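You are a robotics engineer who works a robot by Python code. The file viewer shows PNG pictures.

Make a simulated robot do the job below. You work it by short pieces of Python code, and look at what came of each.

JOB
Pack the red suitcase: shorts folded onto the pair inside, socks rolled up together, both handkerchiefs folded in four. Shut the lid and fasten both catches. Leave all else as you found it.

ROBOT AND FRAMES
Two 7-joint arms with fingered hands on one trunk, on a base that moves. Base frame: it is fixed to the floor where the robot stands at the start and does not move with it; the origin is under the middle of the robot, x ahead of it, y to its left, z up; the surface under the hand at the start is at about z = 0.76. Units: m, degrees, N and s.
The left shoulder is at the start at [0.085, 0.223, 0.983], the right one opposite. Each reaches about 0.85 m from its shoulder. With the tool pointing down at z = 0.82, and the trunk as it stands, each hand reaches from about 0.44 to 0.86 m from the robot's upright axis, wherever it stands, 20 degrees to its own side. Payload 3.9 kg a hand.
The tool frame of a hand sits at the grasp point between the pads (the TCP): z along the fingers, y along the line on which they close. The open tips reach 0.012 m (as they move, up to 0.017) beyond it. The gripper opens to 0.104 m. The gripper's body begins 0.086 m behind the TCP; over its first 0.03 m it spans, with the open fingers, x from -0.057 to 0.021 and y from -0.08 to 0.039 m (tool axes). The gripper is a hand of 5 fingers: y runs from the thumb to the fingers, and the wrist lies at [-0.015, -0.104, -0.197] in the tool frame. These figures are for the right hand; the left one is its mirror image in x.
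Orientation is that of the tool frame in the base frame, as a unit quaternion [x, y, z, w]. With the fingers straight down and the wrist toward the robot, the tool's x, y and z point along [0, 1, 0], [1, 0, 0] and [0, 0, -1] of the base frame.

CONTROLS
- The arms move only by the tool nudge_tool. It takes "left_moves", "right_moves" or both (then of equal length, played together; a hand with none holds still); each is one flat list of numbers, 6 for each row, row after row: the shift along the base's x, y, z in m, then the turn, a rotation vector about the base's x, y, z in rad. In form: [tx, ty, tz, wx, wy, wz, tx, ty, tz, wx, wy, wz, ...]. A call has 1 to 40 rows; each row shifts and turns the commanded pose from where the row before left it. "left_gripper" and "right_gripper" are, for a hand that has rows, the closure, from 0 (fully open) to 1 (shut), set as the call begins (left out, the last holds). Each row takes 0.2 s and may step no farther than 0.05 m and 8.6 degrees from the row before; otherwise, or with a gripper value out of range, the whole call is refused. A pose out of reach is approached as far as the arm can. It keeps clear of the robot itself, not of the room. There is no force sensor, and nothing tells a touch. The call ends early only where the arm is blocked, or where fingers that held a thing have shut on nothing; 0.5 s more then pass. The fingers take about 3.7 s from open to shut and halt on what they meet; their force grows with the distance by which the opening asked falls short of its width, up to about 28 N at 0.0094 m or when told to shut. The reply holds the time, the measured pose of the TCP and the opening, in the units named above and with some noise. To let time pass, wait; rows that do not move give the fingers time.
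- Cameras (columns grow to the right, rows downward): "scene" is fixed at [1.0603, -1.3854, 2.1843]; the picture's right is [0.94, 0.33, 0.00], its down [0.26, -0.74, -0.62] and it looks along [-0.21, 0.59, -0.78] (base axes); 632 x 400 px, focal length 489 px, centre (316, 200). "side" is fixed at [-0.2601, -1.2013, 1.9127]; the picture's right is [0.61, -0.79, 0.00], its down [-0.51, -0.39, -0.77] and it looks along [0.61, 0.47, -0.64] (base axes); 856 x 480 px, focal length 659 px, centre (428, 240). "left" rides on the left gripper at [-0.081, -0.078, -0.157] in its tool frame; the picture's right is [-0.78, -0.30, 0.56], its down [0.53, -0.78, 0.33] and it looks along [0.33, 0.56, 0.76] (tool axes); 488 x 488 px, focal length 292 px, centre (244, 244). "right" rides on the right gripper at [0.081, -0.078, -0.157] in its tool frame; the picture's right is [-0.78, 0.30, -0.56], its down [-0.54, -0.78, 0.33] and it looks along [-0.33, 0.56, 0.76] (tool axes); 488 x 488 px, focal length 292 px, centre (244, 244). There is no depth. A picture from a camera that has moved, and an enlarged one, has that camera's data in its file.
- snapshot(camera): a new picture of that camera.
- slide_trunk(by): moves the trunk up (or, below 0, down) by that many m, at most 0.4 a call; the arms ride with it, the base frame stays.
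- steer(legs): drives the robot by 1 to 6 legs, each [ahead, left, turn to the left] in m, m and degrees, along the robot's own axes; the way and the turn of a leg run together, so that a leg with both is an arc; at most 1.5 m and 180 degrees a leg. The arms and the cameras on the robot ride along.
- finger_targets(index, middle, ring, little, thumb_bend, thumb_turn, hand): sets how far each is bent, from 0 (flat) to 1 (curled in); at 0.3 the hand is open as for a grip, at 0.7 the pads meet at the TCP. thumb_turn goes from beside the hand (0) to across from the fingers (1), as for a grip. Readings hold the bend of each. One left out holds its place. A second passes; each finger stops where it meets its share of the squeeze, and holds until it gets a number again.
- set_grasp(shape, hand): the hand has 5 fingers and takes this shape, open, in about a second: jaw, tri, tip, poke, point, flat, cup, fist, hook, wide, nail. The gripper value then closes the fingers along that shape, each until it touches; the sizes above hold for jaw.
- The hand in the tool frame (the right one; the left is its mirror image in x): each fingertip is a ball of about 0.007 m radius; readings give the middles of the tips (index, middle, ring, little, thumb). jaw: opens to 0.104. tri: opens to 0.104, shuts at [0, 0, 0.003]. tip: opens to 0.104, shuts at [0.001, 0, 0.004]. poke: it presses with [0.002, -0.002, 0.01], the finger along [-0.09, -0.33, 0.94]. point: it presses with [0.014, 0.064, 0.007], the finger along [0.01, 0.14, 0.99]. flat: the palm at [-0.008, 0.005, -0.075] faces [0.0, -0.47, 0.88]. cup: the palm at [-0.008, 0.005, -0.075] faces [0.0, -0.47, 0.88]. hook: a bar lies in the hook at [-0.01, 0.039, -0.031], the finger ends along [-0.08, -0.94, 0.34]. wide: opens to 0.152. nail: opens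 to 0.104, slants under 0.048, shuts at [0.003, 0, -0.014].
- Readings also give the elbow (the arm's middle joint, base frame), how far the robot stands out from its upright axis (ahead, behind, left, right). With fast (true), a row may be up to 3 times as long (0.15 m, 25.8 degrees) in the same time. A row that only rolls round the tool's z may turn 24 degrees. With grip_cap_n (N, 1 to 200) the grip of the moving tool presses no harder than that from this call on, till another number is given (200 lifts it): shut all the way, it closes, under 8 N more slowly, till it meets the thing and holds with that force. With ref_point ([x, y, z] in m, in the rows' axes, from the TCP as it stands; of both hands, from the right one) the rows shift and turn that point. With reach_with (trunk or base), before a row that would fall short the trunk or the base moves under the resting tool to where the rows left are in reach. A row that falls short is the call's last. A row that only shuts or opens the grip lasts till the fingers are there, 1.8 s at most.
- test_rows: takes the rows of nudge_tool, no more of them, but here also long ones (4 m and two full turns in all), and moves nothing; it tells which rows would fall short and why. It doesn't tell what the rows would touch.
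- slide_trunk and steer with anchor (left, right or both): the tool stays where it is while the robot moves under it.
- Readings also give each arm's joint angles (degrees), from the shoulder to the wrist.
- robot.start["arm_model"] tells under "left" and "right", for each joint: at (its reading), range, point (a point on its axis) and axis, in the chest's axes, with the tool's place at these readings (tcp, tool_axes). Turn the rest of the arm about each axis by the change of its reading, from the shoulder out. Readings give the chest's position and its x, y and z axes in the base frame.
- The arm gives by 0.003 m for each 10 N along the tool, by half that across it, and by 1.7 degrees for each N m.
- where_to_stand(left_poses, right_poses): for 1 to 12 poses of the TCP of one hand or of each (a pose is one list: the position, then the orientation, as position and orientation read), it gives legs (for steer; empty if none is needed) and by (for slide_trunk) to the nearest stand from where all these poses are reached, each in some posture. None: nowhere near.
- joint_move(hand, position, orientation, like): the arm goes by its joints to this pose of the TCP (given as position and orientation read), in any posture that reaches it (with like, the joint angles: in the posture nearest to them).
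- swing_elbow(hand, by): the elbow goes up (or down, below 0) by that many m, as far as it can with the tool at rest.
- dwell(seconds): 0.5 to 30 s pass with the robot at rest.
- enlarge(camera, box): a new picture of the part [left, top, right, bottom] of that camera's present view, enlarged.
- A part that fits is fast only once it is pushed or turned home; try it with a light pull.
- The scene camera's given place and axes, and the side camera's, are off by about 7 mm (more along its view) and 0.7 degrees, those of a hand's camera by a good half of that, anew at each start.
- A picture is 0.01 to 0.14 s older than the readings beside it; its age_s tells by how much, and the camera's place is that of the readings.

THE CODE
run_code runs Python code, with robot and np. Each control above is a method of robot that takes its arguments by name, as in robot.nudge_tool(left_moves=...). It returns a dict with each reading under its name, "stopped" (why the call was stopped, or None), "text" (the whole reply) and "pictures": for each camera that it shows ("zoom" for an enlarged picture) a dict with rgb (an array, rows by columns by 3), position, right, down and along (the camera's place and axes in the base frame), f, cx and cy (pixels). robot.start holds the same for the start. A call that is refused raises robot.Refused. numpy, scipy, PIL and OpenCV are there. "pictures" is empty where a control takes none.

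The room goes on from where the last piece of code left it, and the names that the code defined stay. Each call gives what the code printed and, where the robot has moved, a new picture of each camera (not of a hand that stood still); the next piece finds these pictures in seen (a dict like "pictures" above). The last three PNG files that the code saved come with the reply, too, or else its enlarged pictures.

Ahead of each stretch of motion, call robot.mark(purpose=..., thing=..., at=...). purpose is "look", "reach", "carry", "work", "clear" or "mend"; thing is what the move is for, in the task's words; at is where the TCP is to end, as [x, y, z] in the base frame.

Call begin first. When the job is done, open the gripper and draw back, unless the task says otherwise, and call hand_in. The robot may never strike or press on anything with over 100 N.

Request:
begin()

```text
The code runs in /workdir/runs/start0.
time: 0.0
left_position: [0.4327, 0.2226, 0.9775]
left_orientation: [0.707, 0.707, -0.001, -0.002]
left_grip_width: 0.1038
left_shape: jaw
left_bend: [0.3, 0.3, 0.3, 0.3, 0.3, 0.97]
left_fingertips: [[-0.0059, 0.0578, 0.003], [0.0117, 0.0589, 0.0035], [0.0288, 0.0603, -0.0001], [0.0436, 0.0566, -0.0189], [0.0004, -0.0594, 0.0023]]
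left_joint angles: [130.2, 61.8, -74.1, 128.7, 88.8, -97.8, 66.0]
left_elbow: [0.238, 0.503, 1.061]
right_position: [0.5274, -0.1466, 0.9689]
right_orientation: [0.707, 0.707, -0.001, 0.0]
right_grip_width: 0.1038
right_shape: jaw
right_bend: [0.3, 0.3, 0.3, 0.3, 0.3, 0.97]
right_fingertips: [[0.0061, 0.0576, 0.0024], [-0.0116, 0.0586, 0.0044], [-0.0276, 0.0595, 0.0007], [-0.043, 0.0569, -0.0189], [0.0002, -0.0588, 0.0017]]
right_joint angles: [120.7, 42.2, -73.4, 111.5, -104.2, 97.3, -114.0]
right_elbow: [0.329, -0.429, 1.057]
trunk travel left (down, up): [-0.117, 0.274]
robot x, y, heading: [-0.0008, 0.0013, 0.0]
stands out: [0.6, 0.44, 0.57, 0.5]
chest position: [0.0484, 0.0004, 0.993]
chest axes: [[0.9644, -0.0001, -0.2646], [0.0, 1.0, -0.0004], [0.2646, 0.0004, 0.9644]]
at 0 s; pictures: scene, right, left, side
```

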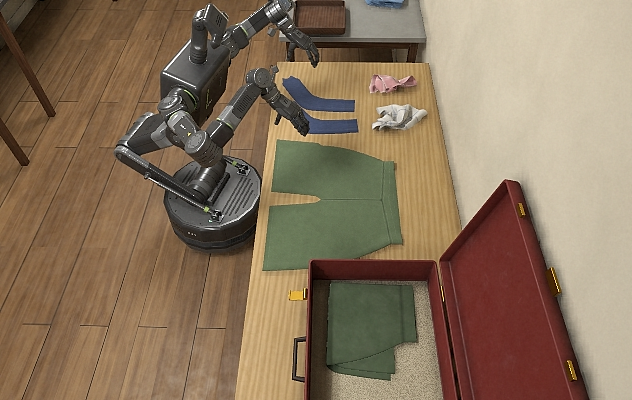

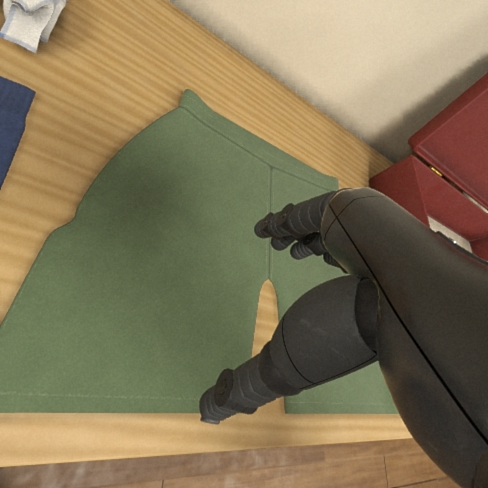

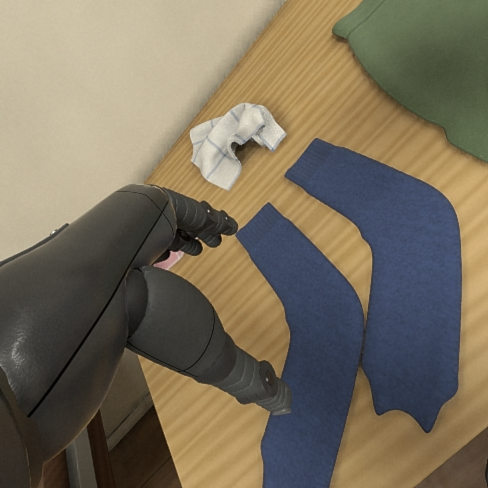

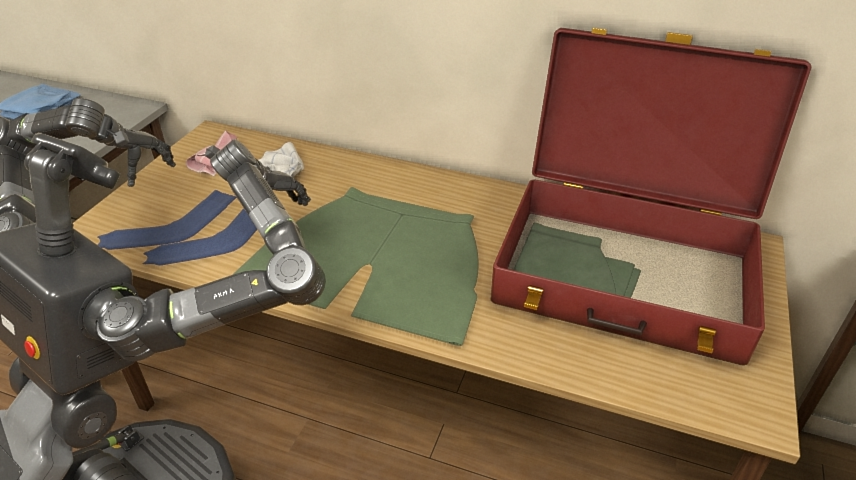

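```python
import numpy as np, cv2, json, os
from PIL import Image
print(robot.start.keys())
for k,v in robot.start['pictures'].items():
    print(k,{a:(b if a!='rgb' else b.shape) for a,b in v.items()})
print(json.dumps(robot.start['arm_model'],default=lambda o:np.array(o).tolist()))
def sv(p,name):
    Image.fromarray(np.asarray(p['rgb']).astype(np.uint8)).save(name)
z1=robot.enlarge(camera='side',box=[480,10,830,380])
print(z1['text'])
print({a:(b if a!='rgb' else b.shape) for a,b in z1['pictures']['zoom'].items()})
z2=robot.enlarge(camera='scene',box=[260,50,460,190])
z3=robot.enlarge(camera='scene',box=[270,240,470,400])
```

```text
dict_keys(['stopped', 'text', 'time', 'left_position', 'left_orientation', 'left_grip_width', 'left_shape', 'left_bend', 'left_fingertips', 'left_joint angles', 'left_elbow', 'right_position', 'right_orientation', 'right_grip_width', 'right_shape', 'right_bend', 'right_fingertips', 'right_joint angles', 'right_elbow', 'trunk travel left (down, up)', 'robot x, y, heading', 'stands out', 'chest position', 'chest axes', 'pictures', 'arm_model'])
scene {'position': array([ 1.0603, -1.3854,  2.1843]), 'right': array([0.9433, 0.332 , 0.    ]), 'down': array([ 0.2593, -0.7367, -0.6245]), 'along': array([-0.2073,  0.5891, -0.781 ]), 'f': 488.7, 'cx': 316.0, 'cy': 200.0, 'age_s': 0.128, 'rgb': (400, 632, 3)}
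right {'position': array([ 0.4488, -0.0655,  1.1263]), 'right': array([ 0.2974, -0.7753,  0.5573]), 'down': array([-0.7772, -0.5357, -0.3302]), 'along': array([ 0.5545, -0.3348, -0.7619]), 'f': 292.0, 'cx': 244.0, 'cy': 244.0, 'age_s': 0.125, 'rgb': (488, 488, 3)}
left {'position': array([0.3557, 0.1407, 1.1354]), 'right': array([-0.2978, -0.7753, -0.557 ]), 'down': array([-0.7785,  0.535 , -0.3283]), 'along': array([ 0.5525,  0.3359, -0.7629]), 'f': 292.0, 'cx': 244.0, 'cy': 244.0, 'age_s': 0.11, 'rgb': (488, 488, 3)}
side {'position': array([-0.2601, -1.2013,  1.9127]), 'right': array([ 0.609 , -0.7932,  0.    ]), 'down': array([-0.5051, -0.3878, -0.771 ]), 'along': array([ 0.6115,  0.4696, -0.6368]), 'f': 659.4, 'cx': 428.0, 'cy': 240.0, 'age_s': 0.127, 'rgb': (480, 856, 3)}
{"left": {"at": [130.17, 61.76, -74.13, 128.66, 88.82, -97.76, 66.0], "range": [[-66.0, 170.0], [-23.0, 147.0], [-147.0, 147.0], [2.0, 144.0], [-164.0, 164.0], [-115.0, 115.0], [-172.0, 172.0]], "point": [[0.0376, 0.1531, 0.0003], [0.0376, 0.2226, 0.0003], [0.0731, 0.3092, 0.0304], [0.1652, 0.5021, 0.1158], [0.1904, 0.4225, 0.1687], [0.2194, 0.2362, 0.2507], [0.2629, 0.2363, 0.2171]], "axis": [[0.0001, -1.0, -0.0004], [-0.6467, -0.0004, 0.7627], [-0.3608, -0.8809, -0.3064], [0.8058, -0.129, -0.5779], [-0.1412, 0.906, -0.3991], [-0.5584, -0.4058, -0.7236], [-0.791, -0.0027, 0.6119]], "slides": [false, false, false, false, false, false, false], "tcp": [0.3722, 0.2218, 0.0879], "tool_axes": [[-0.0015, 1.0, 0.0024], [0.9647, 0.0008, 0.2635], [0.2635, 0.0027, -0.9647]]}, "right": {"at": [120.72, 42.21, -73.43, 111.53, -104.15, 97.28, -113.96], "range": [[-66.0, 170.0], [-23.0, 147.0], [-147.0, 147.0], [2.0, 144.0], [-164.0, 164.0], [-115.0, 115.0], [-172.0, 172.0]], "point": [[0.0377, -0.154, 0.0001],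 [0.0377, -0.2235, 0.0001], [0.1002, -0.2895, 0.0374], [0.2541, -0.4294, 0.1359], [0.283, -0.349, 0.1855], [0.3127, -0.1625, 0.267], [0.3563, -0.1625, 0.2334]], "axis": [[0.0001, -1.0, -0.0004], [0.5128, 0.0004, -0.8585], [0.636, -0.672, 0.3795], [-0.656, -0.2117, 0.7245], [0.1447, 0.9068, 0.396], [-0.5579, 0.4053, -0.7242], [0.7923, 0.0002, -0.6102]], "slides": [false, false, false, false, false, false, false], "tcp": [0.4658, -0.1475, 0.1045], "tool_axes": [[-0.0007, 1.0, -0.0006], [0.9641, 0.0008, 0.2655], [0.2655, -0.0004, -0.9641]]}}
1.30 times; it has an f, cx and cy of its own
{'position': array([-0.2601, -1.2013,  1.9127]), 'right': array([ 0.609 , -0.7932,  0.    ]), 'down': array([-0.5051, -0.3878, -0.771 ]), 'along': array([ 0.6115,  0.4696, -0.6368]), 'f': 855.4, 'cx': 300.8, 'cy': 298.4, 'age_s': 0.127, 'rgb': (480, 856, 3)}
at 0 s; pictures: 002_zoom.png, 003_zoom.png, 004_zoom.png
```

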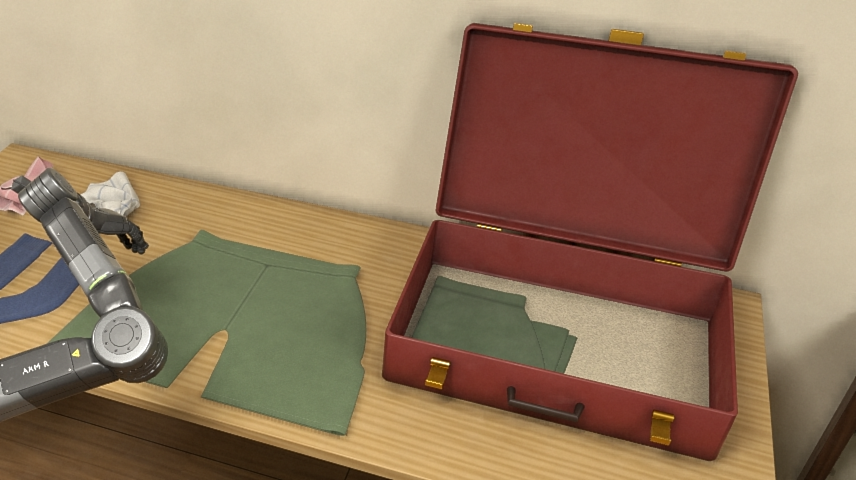

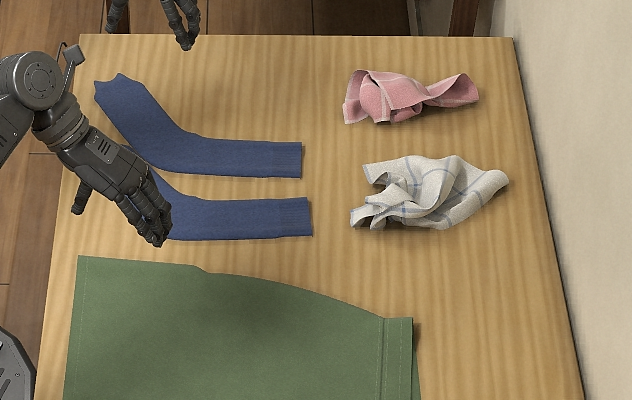

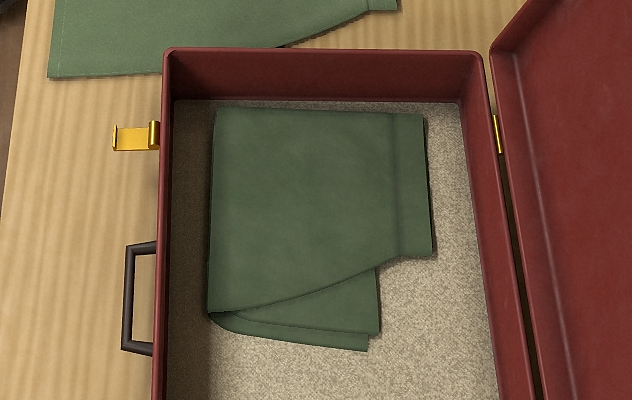

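```python
from scipy.spatial.transform import Rotation as Rot
def ray(p,u,v):
    d=np.array(p['along'])+np.array(p['right'])*(u-p['cx'])/p['f']+np.array(p['down'])*(v-p['cy'])/p['f']
    return np.array(p['position'],float),d/np.linalg.norm(d)
def onz(p,u,v,z=0.76):
    o,d=ray(p,u,v); return o+d*(z-o[2])/d[2]
def proj(p,X):
    X=np.asarray(X,float)-np.array(p['position']); w=X@np.array(p['along'])
    return np.stack([p['cx']+p['f']*(X@np.array(p['right']))/w,p['cy']+p['f']*(X@np.array(p['down']))/w],-1)
def tri(*obs):
    A=np.zeros((3,3));b=np.zeros(3);R=[]
    for p,u,v in obs:
        o,d=ray(p,u,v);M=np.eye(3)-np.outer(d,d);A+=M;b+=M@o;R.append((o,M))
    X=np.linalg.solve(A,b)
    return X,[float(np.linalg.norm(M@(X-o))) for o,M in R]
def ortho(p,x0,x1,y0,y1,z=0.76,res=0.001,grid=0.05,name=None):
    # picture: up = +x, left = +y
    ys=np.arange(y1,y0,-res); xs=np.arange(x1,x0,-res)
    Y,X=np.meshgrid(ys,xs); P=np.stack([X,Y,np.full_like(X,z)],-1)
    uv=proj(p,P).astype(np.float32)
    w=(P-np.array(p['position']))@np.array(p['along']); uv[w<=0]=-10
    im=cv2.remap(np.asarray(p['rgb']).astype(np.uint8),uv[...,0]-0.5,uv[...,1]-0.5,cv2.INTER_CUBIC)
    if grid:
        ov=im.copy()
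        for x in np.arange(np.ceil(x0/grid)*grid,x1,grid):
            r=int(round((x1-x)/res)); cv2.line(ov,(0,r),(im.shape[1],r),(255,255,255),1)
        for y in np.arange(np.ceil(y0/grid)*grid,y1,grid):
            c=int(round((y1-y)/res)); cv2.line(ov,(c,0),(c,im.shape[0]),(255,255,255),1)
        im=cv2.addWeighted(ov,0.25,im,0.75,0)
        for x in np.arange(np.ceil(x0/grid)*grid,x1,grid):
            r=int(round((x1-x)/res)); cv2.putText(im,'%.2f'%x,(2,r+4),cv2.FONT_HERSHEY_SIMPLEX,0.38,(255,255,0),1,cv2.LINE_AA)
        for y in np.arange(np.ceil(y0/grid)*grid,y1,grid):
            c=int(round((y1-y)/res)); cv2.putText(im,'%.2f'%y,(c-16,10),cv2.FONT_HERSHEY_SIMPLEX,0.36,(255,255,0),1,cv2.LINE_AA)
    if name: Image.fromarray(im).save(name)
    return im
def zoom(cam,box):
    return robot.enlarge(camera=cam,box=list(map(int,box)))['pictures']['zoom']
S0=robot.start['pictures']
zs=zoom('scene',[190,50,530,280])
ortho(zs,0.3,1.1,-0.6,0.6,name='a.png')
ortho(S0['side'],0.3,1.2,-1.4,0.6,res=0.0015,grid=0.1,name='b.png')
zc=zoom('side',[490,260,640,350]); sv(zc,'c.png')
```

```text
at 0 s; pictures: a.png, b.png, c.png
```

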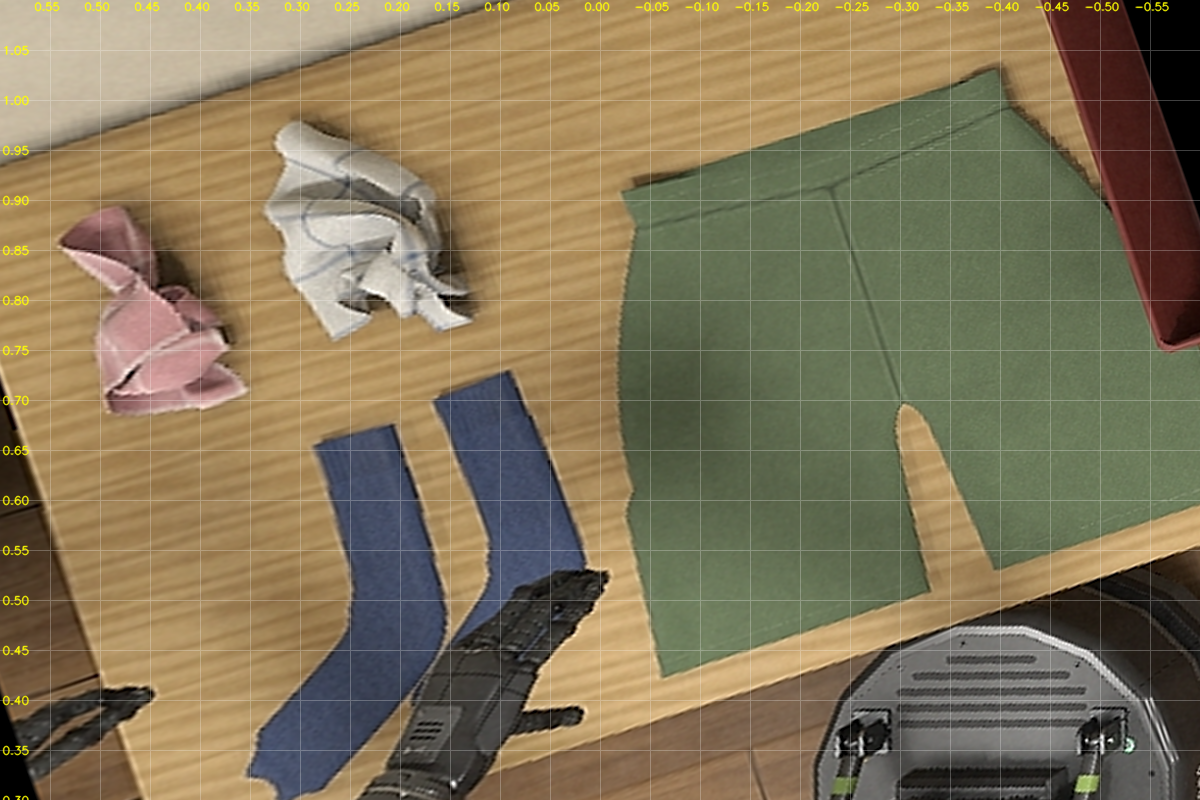

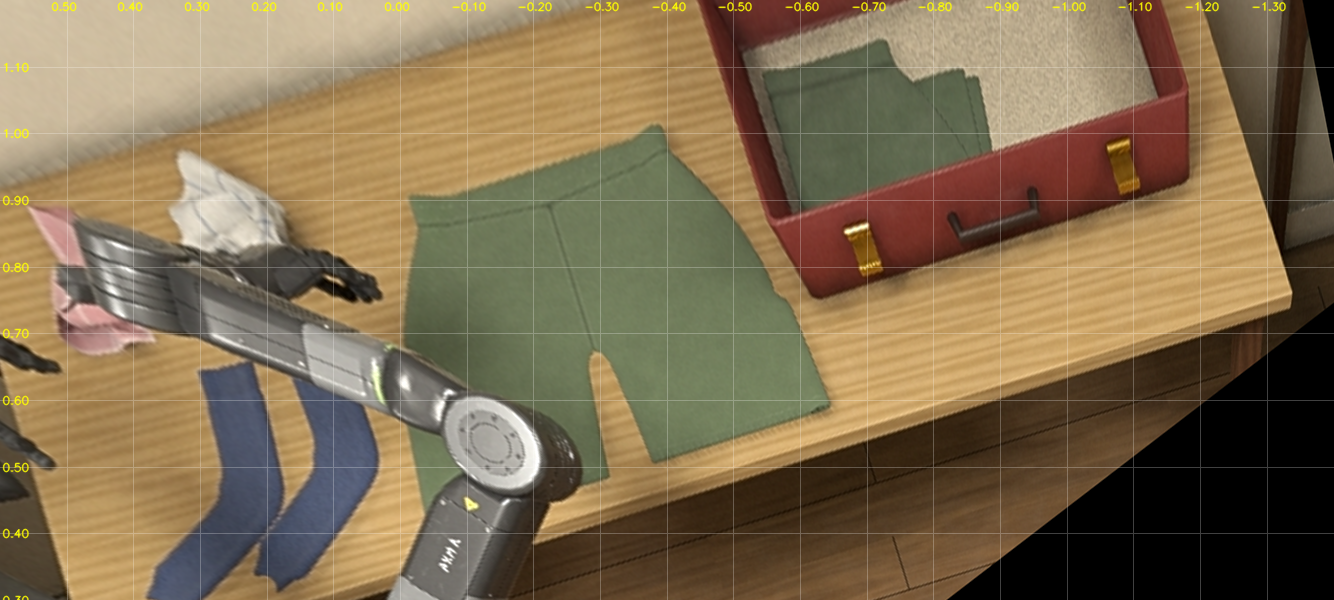

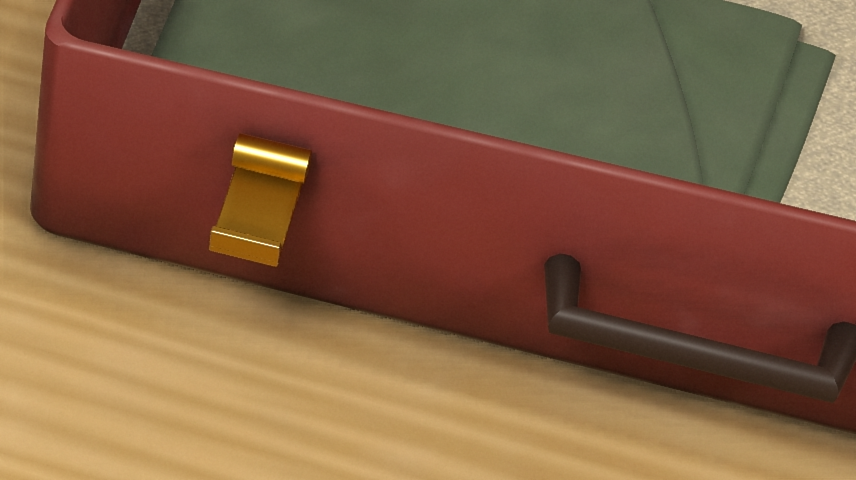

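```python
z=zoom('side',[570,15,790,75]); sv(z,'a.png')
z=zoom('scene',[280,270,340,320]); sv(z,'b.png')
z=zoom('scene',[470,170,632,400]); sv(z,'c.png')
```

```text
at 0 s; pictures: a.png, b.png, c.png
```

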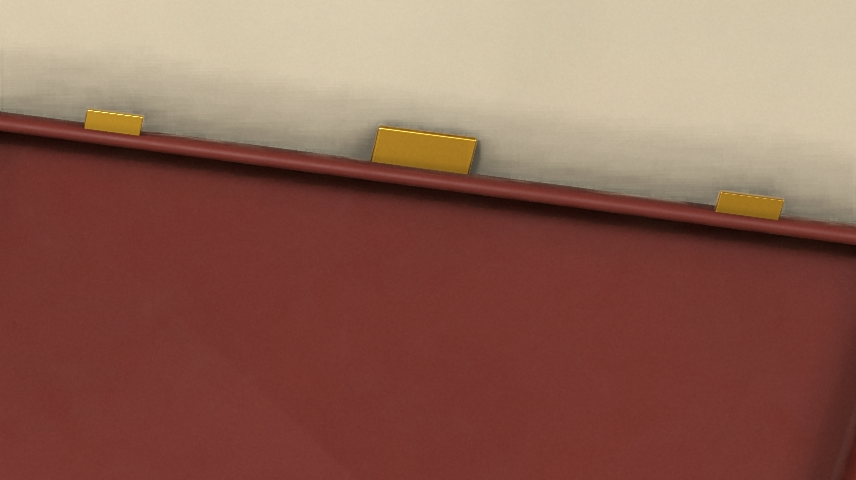

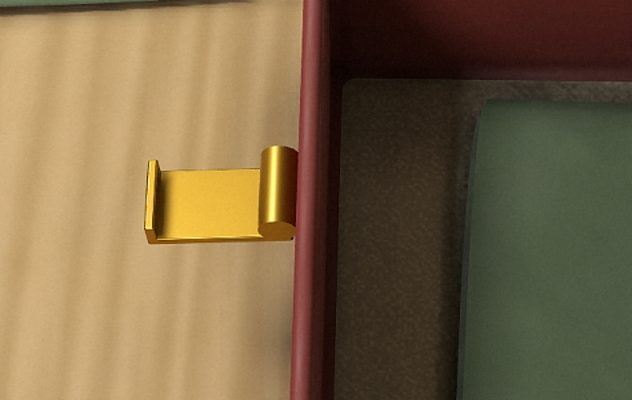

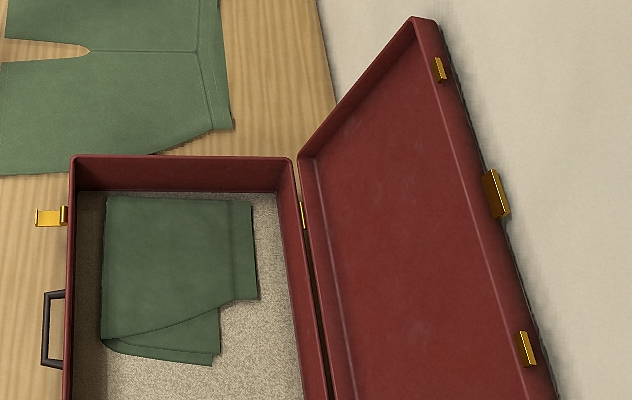

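```python
z=zoom('scene',[350,65,445,140]); sv(z,'a.png')
z=zoom('side',[175,115,320,195]); sv(z,'b.png')
z=zoom('left',[150,80,310,280]); sv(z,'c.png')
```

```text
at 0 s; pictures: a.png, b.png, c.png
```

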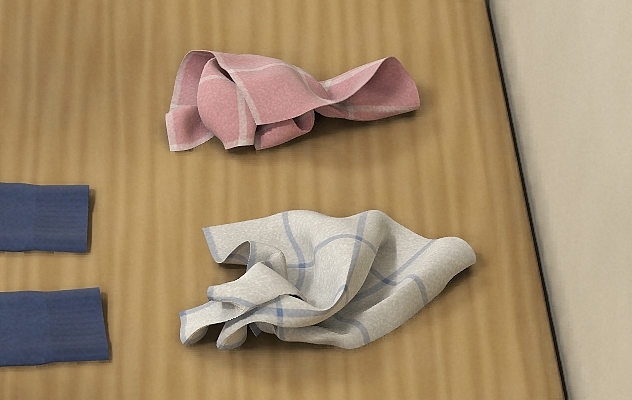

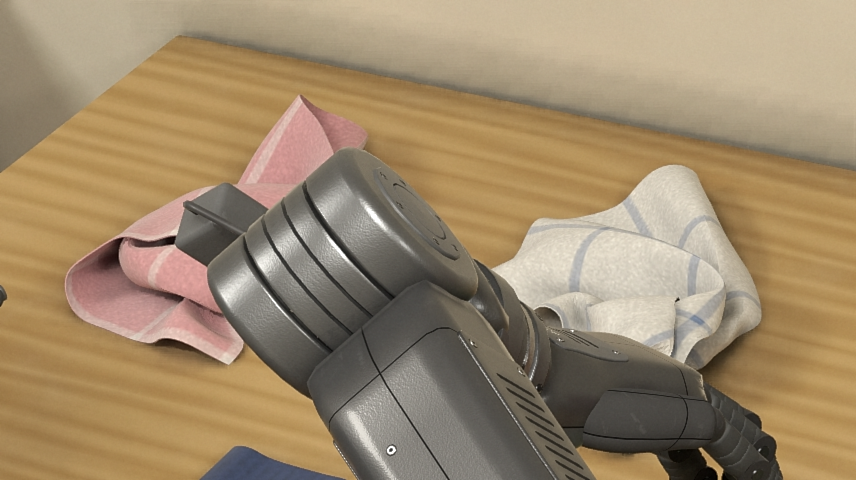

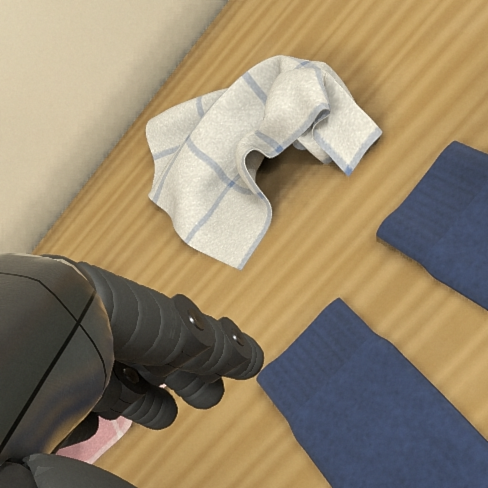

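```python
pts0={'hemLo':(0.415,-0.055),'hemLi':(0.497,-0.32),'hemRi':(0.52,-0.385),'hemRo':(0.60,-0.65),'crotch':(0.685,-0.30),'seam':(0.90,-0.228),
'cA1':(0.65,0.29),'cA2':(0.668,0.21),'cB1':(0.695,0.172),'cB2':(0.722,0.095),'tabFL':(0.885,0.67)}
def patch(cam,X,half=20,P=None):
    p=P or robot.snapshot(camera=cam)['pictures'][cam]
    uv=proj(p,X); H,W=p['rgb'].shape[:2]
    if not(half<uv[0]<W-half and half<uv[1]<H-half): return None
    hw=max(half,W/12); hh=hw*H/W
    b=[uv[0]-hw,uv[1]-hh,uv[0]+hw,uv[1]+hh]
    b=[max(0,b[0]),max(0,b[1]),min(W,b[2]),min(H,b[3])]
    return zoom(cam,b)
PZ={}
for cam in ['scene','side','left','right']:
    tiles=[]
    for k,(x,y) in pts0.items():
        z=patch(cam,[x,y,0.762],P=S0[cam],half=8)
        if z is None: continue
        PZ[cam,k]=z
        im=ortho(z,x-0.04,x+0.04,y-0.04,y+0.04,z=0.762,res=0.0004,grid=None)[:200,:200].copy()
        for t in range(0,200,25):
            cv2.line(im,(t,0),(t,4),(255,255,0),1);cv2.line(im,(0,t),(4,t),(255,255,0),1)
        cv2.drawMarker(im,(100,100),(255,0,0),cv2.MARKER_CROSS,8,1)
        cv2.putText(im,cam+' '+k,(8,20),cv2.FONT_HERSHEY_SIMPLEX,0.45,(255,255,255),1,cv2.LINE_AA)
        tiles.append(im)
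    PZ[cam]=tiles
def sheet(tiles,n=6):
    t=list(tiles)
    while len(t)%n: t.append(np.zeros_like(t[0]))
    return np.vstack([np.hstack(t[i:i+n]) for i in range(0,len(t),n)])
Image.fromarray(sheet(PZ['scene'])).save('a.png');Image.fromarray(sheet(PZ['side'])).save('b.png');Image.fromarray(sheet(PZ['left']+PZ['right'])).save('c.png')
```

```text
at 0 s; pictures: a.png, b.png, c.png
```

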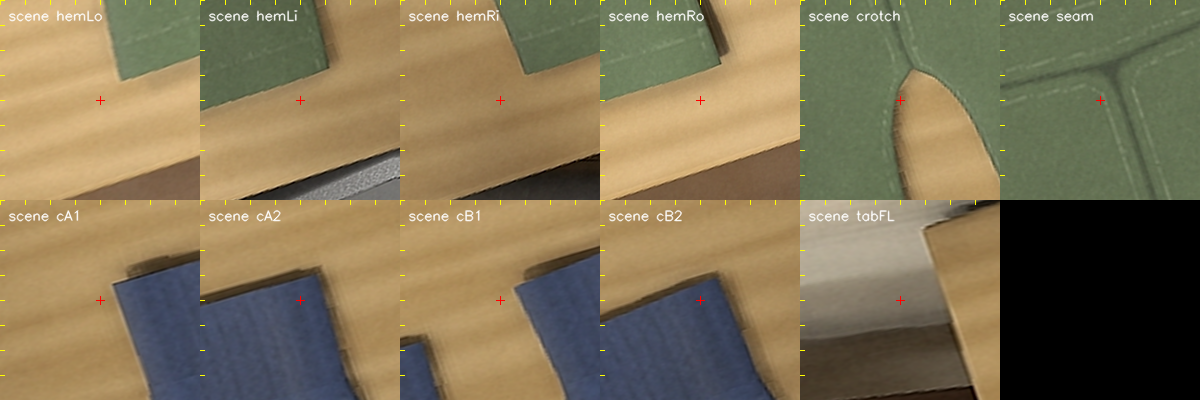

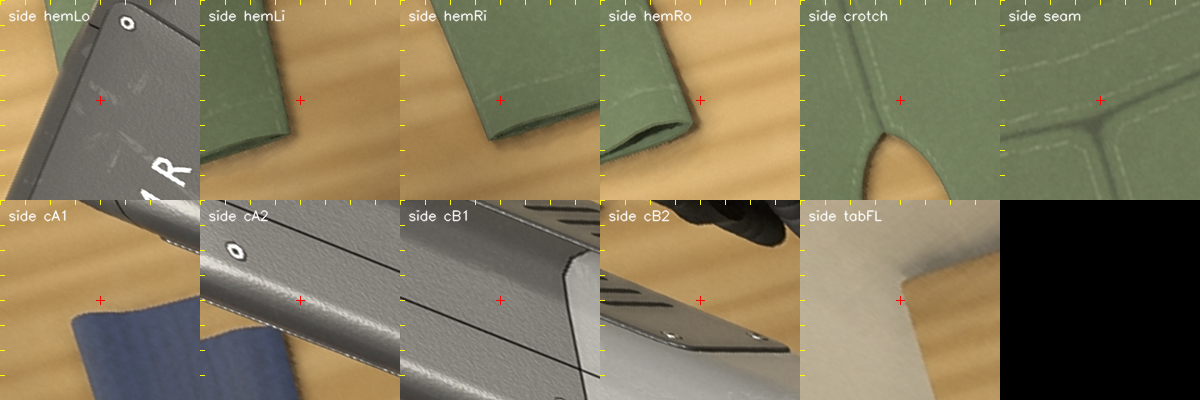

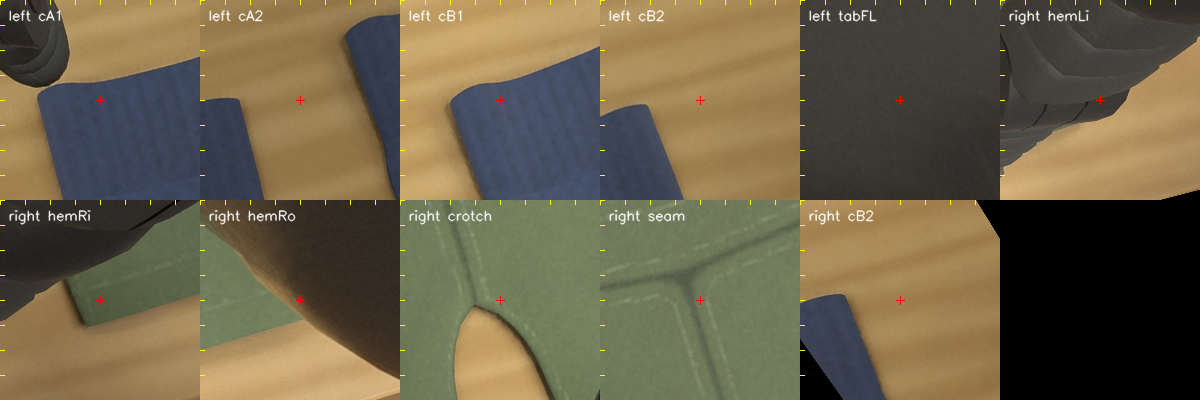

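```python
ST=robot.start
def tips(r,h):
    R=Rot.from_quat(r[h+'_orientation']).as_matrix()
    return np.array(r[h+'_position'])+np.array(r[h+'_fingertips'])@R.T
def crop_at(z,X,r,size=300,circ=None):
    # resample a window of +-r (m, at X's distance) round X
    uv=proj(z,X); dist=(np.array(X)-z['position'])@z['along']; hp=r*z['f']/dist
    s=size/(2*hp); M=np.array([[s,0,-(uv[0]-0.5-hp)*s-0.5],[0,s,-(uv[1]-0.5-hp)*s-0.5]])
    im=cv2.warpAffine(np.asarray(z['rgb']).astype(np.uint8),M,(size,size),flags=cv2.INTER_CUBIC)
    q=dict(z);q['f']=z['f']*s;q['cx']=(z['cx']-(uv[0]-hp))*s;q['cy']=(z['cy']-(uv[1]-hp))*s
    im=np.clip(255*(im/255.)**0.7,0,255).astype(np.uint8)
    if circ is not None:
        for C in circ:
            c=proj(q,C); d=(C-z['position'])@z['along']
            cv2.circle(im,(int(c[0]*16),int(c[1]*16)),int(16*0.007*q['f']/d),(255,0,0),1,cv2.LINE_AA,4)
    q['rgb']=im
    return q
FQ={};tl=[]
for cam in ['scene','side','left','right']:
    for h in ['left','right']:
        if cam in('left','right') and cam!=h: continue
        T=tips(ST,h)
        for j in [0,4]:
            z=patch(cam,T[j],P=S0[cam],half=8)
            q=crop_at(z,T[j],0.04 if cam in('scene','side') else 0.02,circ=T); FQ[cam,h,j]=q
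            im=q['rgb'].copy(); cv2.putText(im,f'{cam} {h} {j}',(8,20),cv2.FONT_HERSHEY_SIMPLEX,0.45,(255,255,0),1,cv2.LINE_AA); tl.append(im)
Image.fromarray(sheet(tl,4)).save('a.png')
```

```text
at 0 s; pictures: a.png
```

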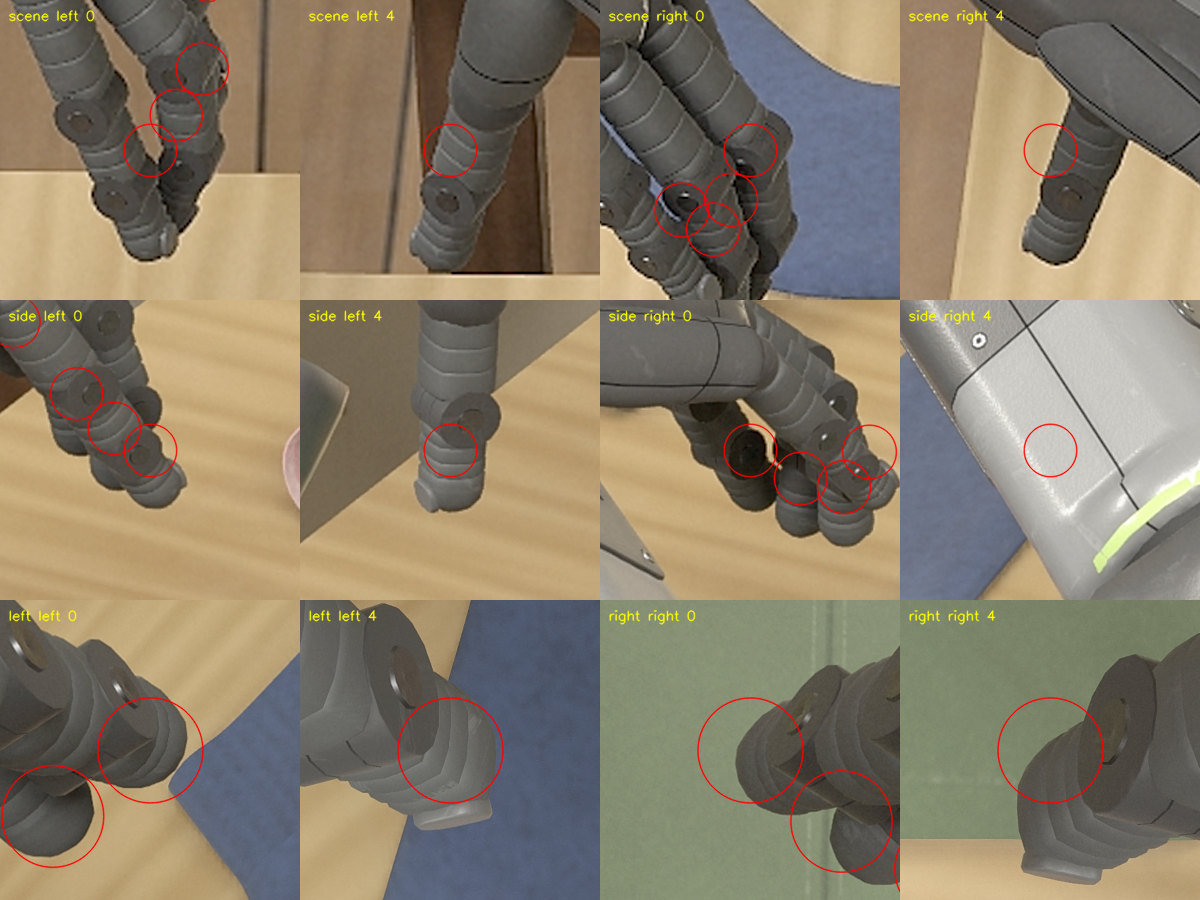

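```python
from scipy.optimize import least_squares
CORR={c:np.zeros(6) for c in ['scene','side','left','right']}
def meta(p): return {k:(np.array(v,float) if k!='rgb' else None) for k,v in p.items() if k in('position','right','down','along','f','cx','cy')}
def fix(p,cam,c=None):
    c=CORR[cam] if c is None else c
    B=np.array([p['right'],p['down'],p['along']],float).T
    U_,_,V_=np.linalg.svd(B);B=U_@V_
    B2=B@Rot.from_rotvec(c[3:]).as_matrix()
    q=dict(p);q['position']=np.array(p['position'])+B@c[:3];q['right'],q['down'],q['along']=B2.T
    return q
OBS=[];KNOWN={};ZP={}
def addo(cam,name,px,py):
    x,y=pts0[name]; X=[x+0.04-py*0.0004,y+0.04-px*0.0004,0.762]
    z=PZ[cam,name]; uv=proj(z,X); OBS.append((cam,meta(z),uv[0],uv[1],name,0.0012))
for cam,d in {'scene':{'hemLo':(121,80),'hemLi':(129,68),'hemRi':(126,74),'hemRo':(121,63),'crotch':(113,69),'seam':(112,71),'cA1':(113,84),'cB1':(115,88),'cA2':(117,73),'cB2':(116,76),'tabFL':(124,30)},
 'side':{'hemLi':(89,133),'hemRi':(90,138),'hemRo':(91,124),'crotch':(85,132),'seam':(96,125),'cA1':(72,118),'tabFL':(102,84),'cA2':(80,126)},
 'left':{'cA1':(38,93),'cA2':(38,99),'cB1':(50,98),'cB2':(48,105)},
 'right':{'hemRi':(85,125),'crotch':(74,105),'seam':(88,78),'cB2':(45,94)}}.items():
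    for k,(a,b) in d.items(): addo(cam,k,a,b)
for (cam,h,j),(a,b,s) in {('scene','left',0):(147,234,.0015),('scene','left',4):(141,238,.0015),('scene','right',4):(154,236,.0015),('side','left',0):(156,181,.0015),('side','left',4):(155,183,.0015),('side','right',0):(153,184,.0015),
   ('left','left',0):(134,138,.0015),('left','left',4):(145,140,.002),('right','right',0):(185,165,.0015),('right','right',4):(168,190,.002)}.items():
    n=f'tip{h}{j}';KNOWN[n]=tips(ST,h)[j];OBS.append((cam,meta(FQ[cam,h,j]),a,b,n,s))
for k in pts0: ZP[k]=(0.003,0.002)
ZP['tabFL']=(0,0.001); ZP['seam']=(0.008,0.003)
for k in ['cA1','cA2','cB1','cB2']: ZP[k]=(0.006,0.003)
def BA(verbose=True):
    global ZT,PTS
    names=sorted({o[4] for o in OBS if o[4] not in KNOWN}); cams=list(CORR)
    X0=[]
    for n in names:
        ob=[(fix(o[1],o[0]),o[2],o[3]) for o in OBS if o[4]==n]
        X0.append(onz(*ob[0],z=0.76+ZP[n][0]) if n in ZP else tri(*ob)[0])
    x0=np.r_[np.concatenate([CORR[c] for c in cams]),0.76,np.ravel(X0)]
    def res(x):
        C={c:x[6*i:6*i+6] for i,c in enumerate(cams)};zt=x[24];P={n:x[25+3*i:28+3*i] for i,n in enumerate(names)};P.update(KNOWN)
        r=[]
        for cam,p,u,v,n,s in OBS:
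            q=fix(p,cam,C[cam]);d=(P[n]-q['position'])@q['along'];r+=list((proj(q,P[n])-[u,v])*d/q['f']/s)
        for c in cams:
            k=1 if c in('scene','side') else 0.55
            r+=list(C[c]/(k*np.array([.005,.005,.009,.008,.008,.008])))
        for n in names:
            if n in ZP: r.append((P[n][2]-zt-ZP[n][0])/ZP[n][1])
        r.append((zt-ZTP[0])/ZTP[1])
        return np.array(r)
    s=least_squares(res,x0,loss='soft_l1',f_scale=2,x_scale=0.01)
    for i,c in enumerate(cams): CORR[c]=s.x[6*i:6*i+6]
    ZT=s.x[24];PTS={n:s.x[25+3*i:28+3*i] for i,n in enumerate(names)}
    if verbose:
        cov=np.linalg.inv(s.jac.T@s.jac)
        print('ZT',ZT,np.sqrt(cov[24,24]),'cost',s.cost)
        for c in cams: print(c,np.round(CORR[c][:3]*1000,1),np.round(np.degrees(CORR[c][3:]),2))
        r=res(s.x)
        for i,o in enumerate(OBS):
            if np.abs(r[2*i:2*i+2]).max()>1.8: print(o[0],o[4],np.round(r[2*i:2*i+2],1))
ZTP=(0.76,0.006)
np.set_printoptions(precision=4,suppress=True,linewidth=160)
BA()
for k,v in PTS.items(): print(k,v)
```

```text
ZT 0.7583223465898016 0.0016015983392806445 cost 9.988199120327279
scene [-1.4 -2.2  1.9] [ 0.55 -0.12  0.73]
side [ 0.5 -0.9  0.7] [ 0.3  -0.05 -0.09]
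left [ 1.1  0.9 -0.5] [ 0.14  0.   -0.12]
right [-3.4 -1.4  7.5] [ 0.11 -0.13 -0.15]
cA1 [0.6488 0.3111 0.7665]
cA2 [0.6686 0.2337 0.7617]
cB1 [0.6914 0.1902 0.7661]
cB2 [0.7214 0.115  0.7623]
crotch [ 0.6836 -0.283   0.7614]
hemLi [ 0.4935 -0.3055  0.7609]
hemLo [ 0.4074 -0.0319  0.7613]
hemRi [ 0.5142 -0.3715  0.7615]
hemRo [ 0.599  -0.6393  0.7626]
seam [ 0.9009 -0.216   0.7645]
tabFL [0.909  0.6978 0.7583]
at 0 s; pictures: none, as the robot has not moved
```

```python
def snap(cam): return fix(robot.snapshot(camera=cam)['pictures'][cam],cam)
def zoomf(cam,box): return fix(zoom(cam,box),cam)
sc=fix(S0['scene'],'scene');sd=fix(S0['side'],'side')
a=onz(sc,237,400,0.759);b=onz(sc,279,62.5,0.759);c=onz(sd,799,455,0.759);d=onz(sd,250,307,0.759);e=onz(sd,783,235,0.759)
print(a,b,c,d,e,PTS['tabFL'])
print(np.degrees(np.arctan2(c[0]-b[0],b[1]-c[1])),np.degrees(np.arctan2(e[0]-PTS['tabFL'][0],PTS['tabFL'][1]-e[1])))
TH=np.radians(17.5)
RT=Rot.from_rotvec([0,0,TH]).as_matrix()
def B(t): return np.asarray(t,float)@RT.T   # table frame -> base
def Tb(x): return np.asarray(x,float)@RT     # base -> table frame
def tcam(p):
    q=dict(p)
    for k in('position','right','down','along'): q[k]=Tb(p[k])
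    return q
for X in (a,b,c,d,e,PTS['tabFL']): print(Tb(X))
def zoomT(cam,u0,u1,v0,v1,z0=0.76,z1=0.76):
    p=tcam(snap(cam)); uv=proj(p,np.array([[u,v,z] for u in(u0,u1) for v in(v0,v1) for z in(z0,z1)]))
    H,W=p['rgb'].shape[:2]
    b=[max(0,uv[:,0].min()),max(0,uv[:,1].min()),min(W,uv[:,0].max()+1),min(H,uv[:,1].max()+1)]
    return tcam(zoomf(cam,b))
def top(cam,u0,u1,v0,v1,z=0.762,res=0.001,grid=0.05,name=None):
    return ortho(zoomT(cam,u0,u1,v0,v1,z,z),u0,u1,v0,v1,z=z,res=res,grid=grid,name=name)
top('scene',0.3,1.1,-0.85,0.45,name='a.png');top('side',0.3,1.1,-0.95,0.1,name='b.png');top('scene',0.45,1.0,-1.2,-0.7,z=0.775,res=0.0007,name='c.png')
```

```text
[ 0.693  -1.0486  0.759 ] [0.2159 0.4754 0.759 ] [ 0.7762 -1.3308  0.759 ] [ 0.3864 -0.1522  0.759 ] [ 1.4835 -1.1113  0.759 ] [0.909  0.6978 0.7583]
17.234714492777545 17.61708555679054
[ 0.3456 -1.2085  0.759 ]
[0.3488 0.3884 0.759 ]
[ 0.3401 -1.5026  0.759 ]
[ 0.3228 -0.2613  0.759 ]
[ 1.0807 -1.5059  0.759 ]
[1.0768 0.3922 0.7583]
at 0 s; pictures: a.png, b.png, c.png
```

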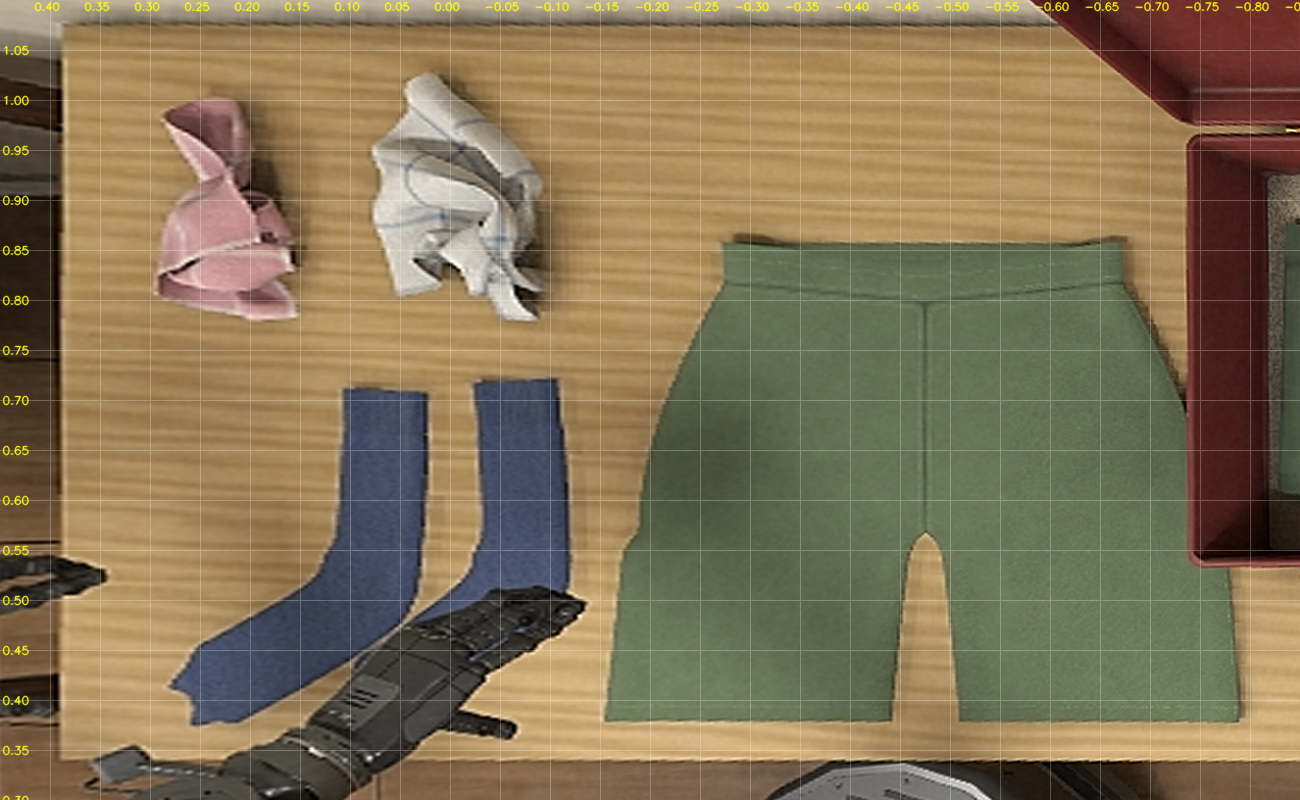

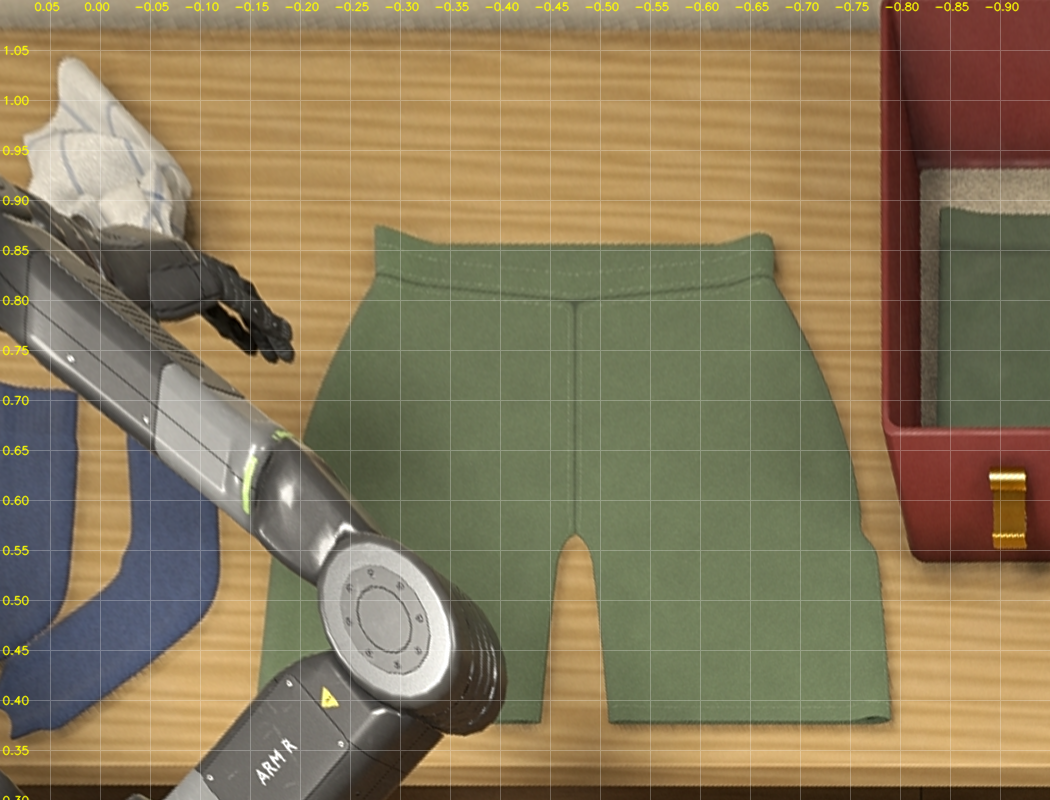

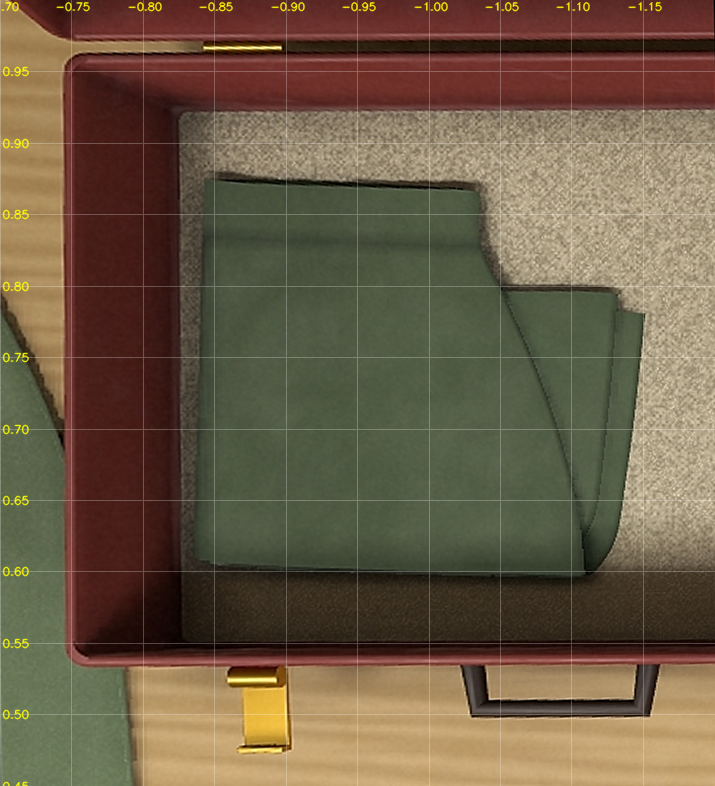

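```python
zA=tcam(zoomf('scene',[100,0,340,260])); sv(zA,'a.png')
zB=tcam(zoomf('scene',[270,165,632,400])); sv(zB,'b.png')
zC=tcam(zoomf('side',[480,15,830,375])); sv(zC,'c.png')
```

```text
at 0 s; pictures: a.png, b.png, c.png
```

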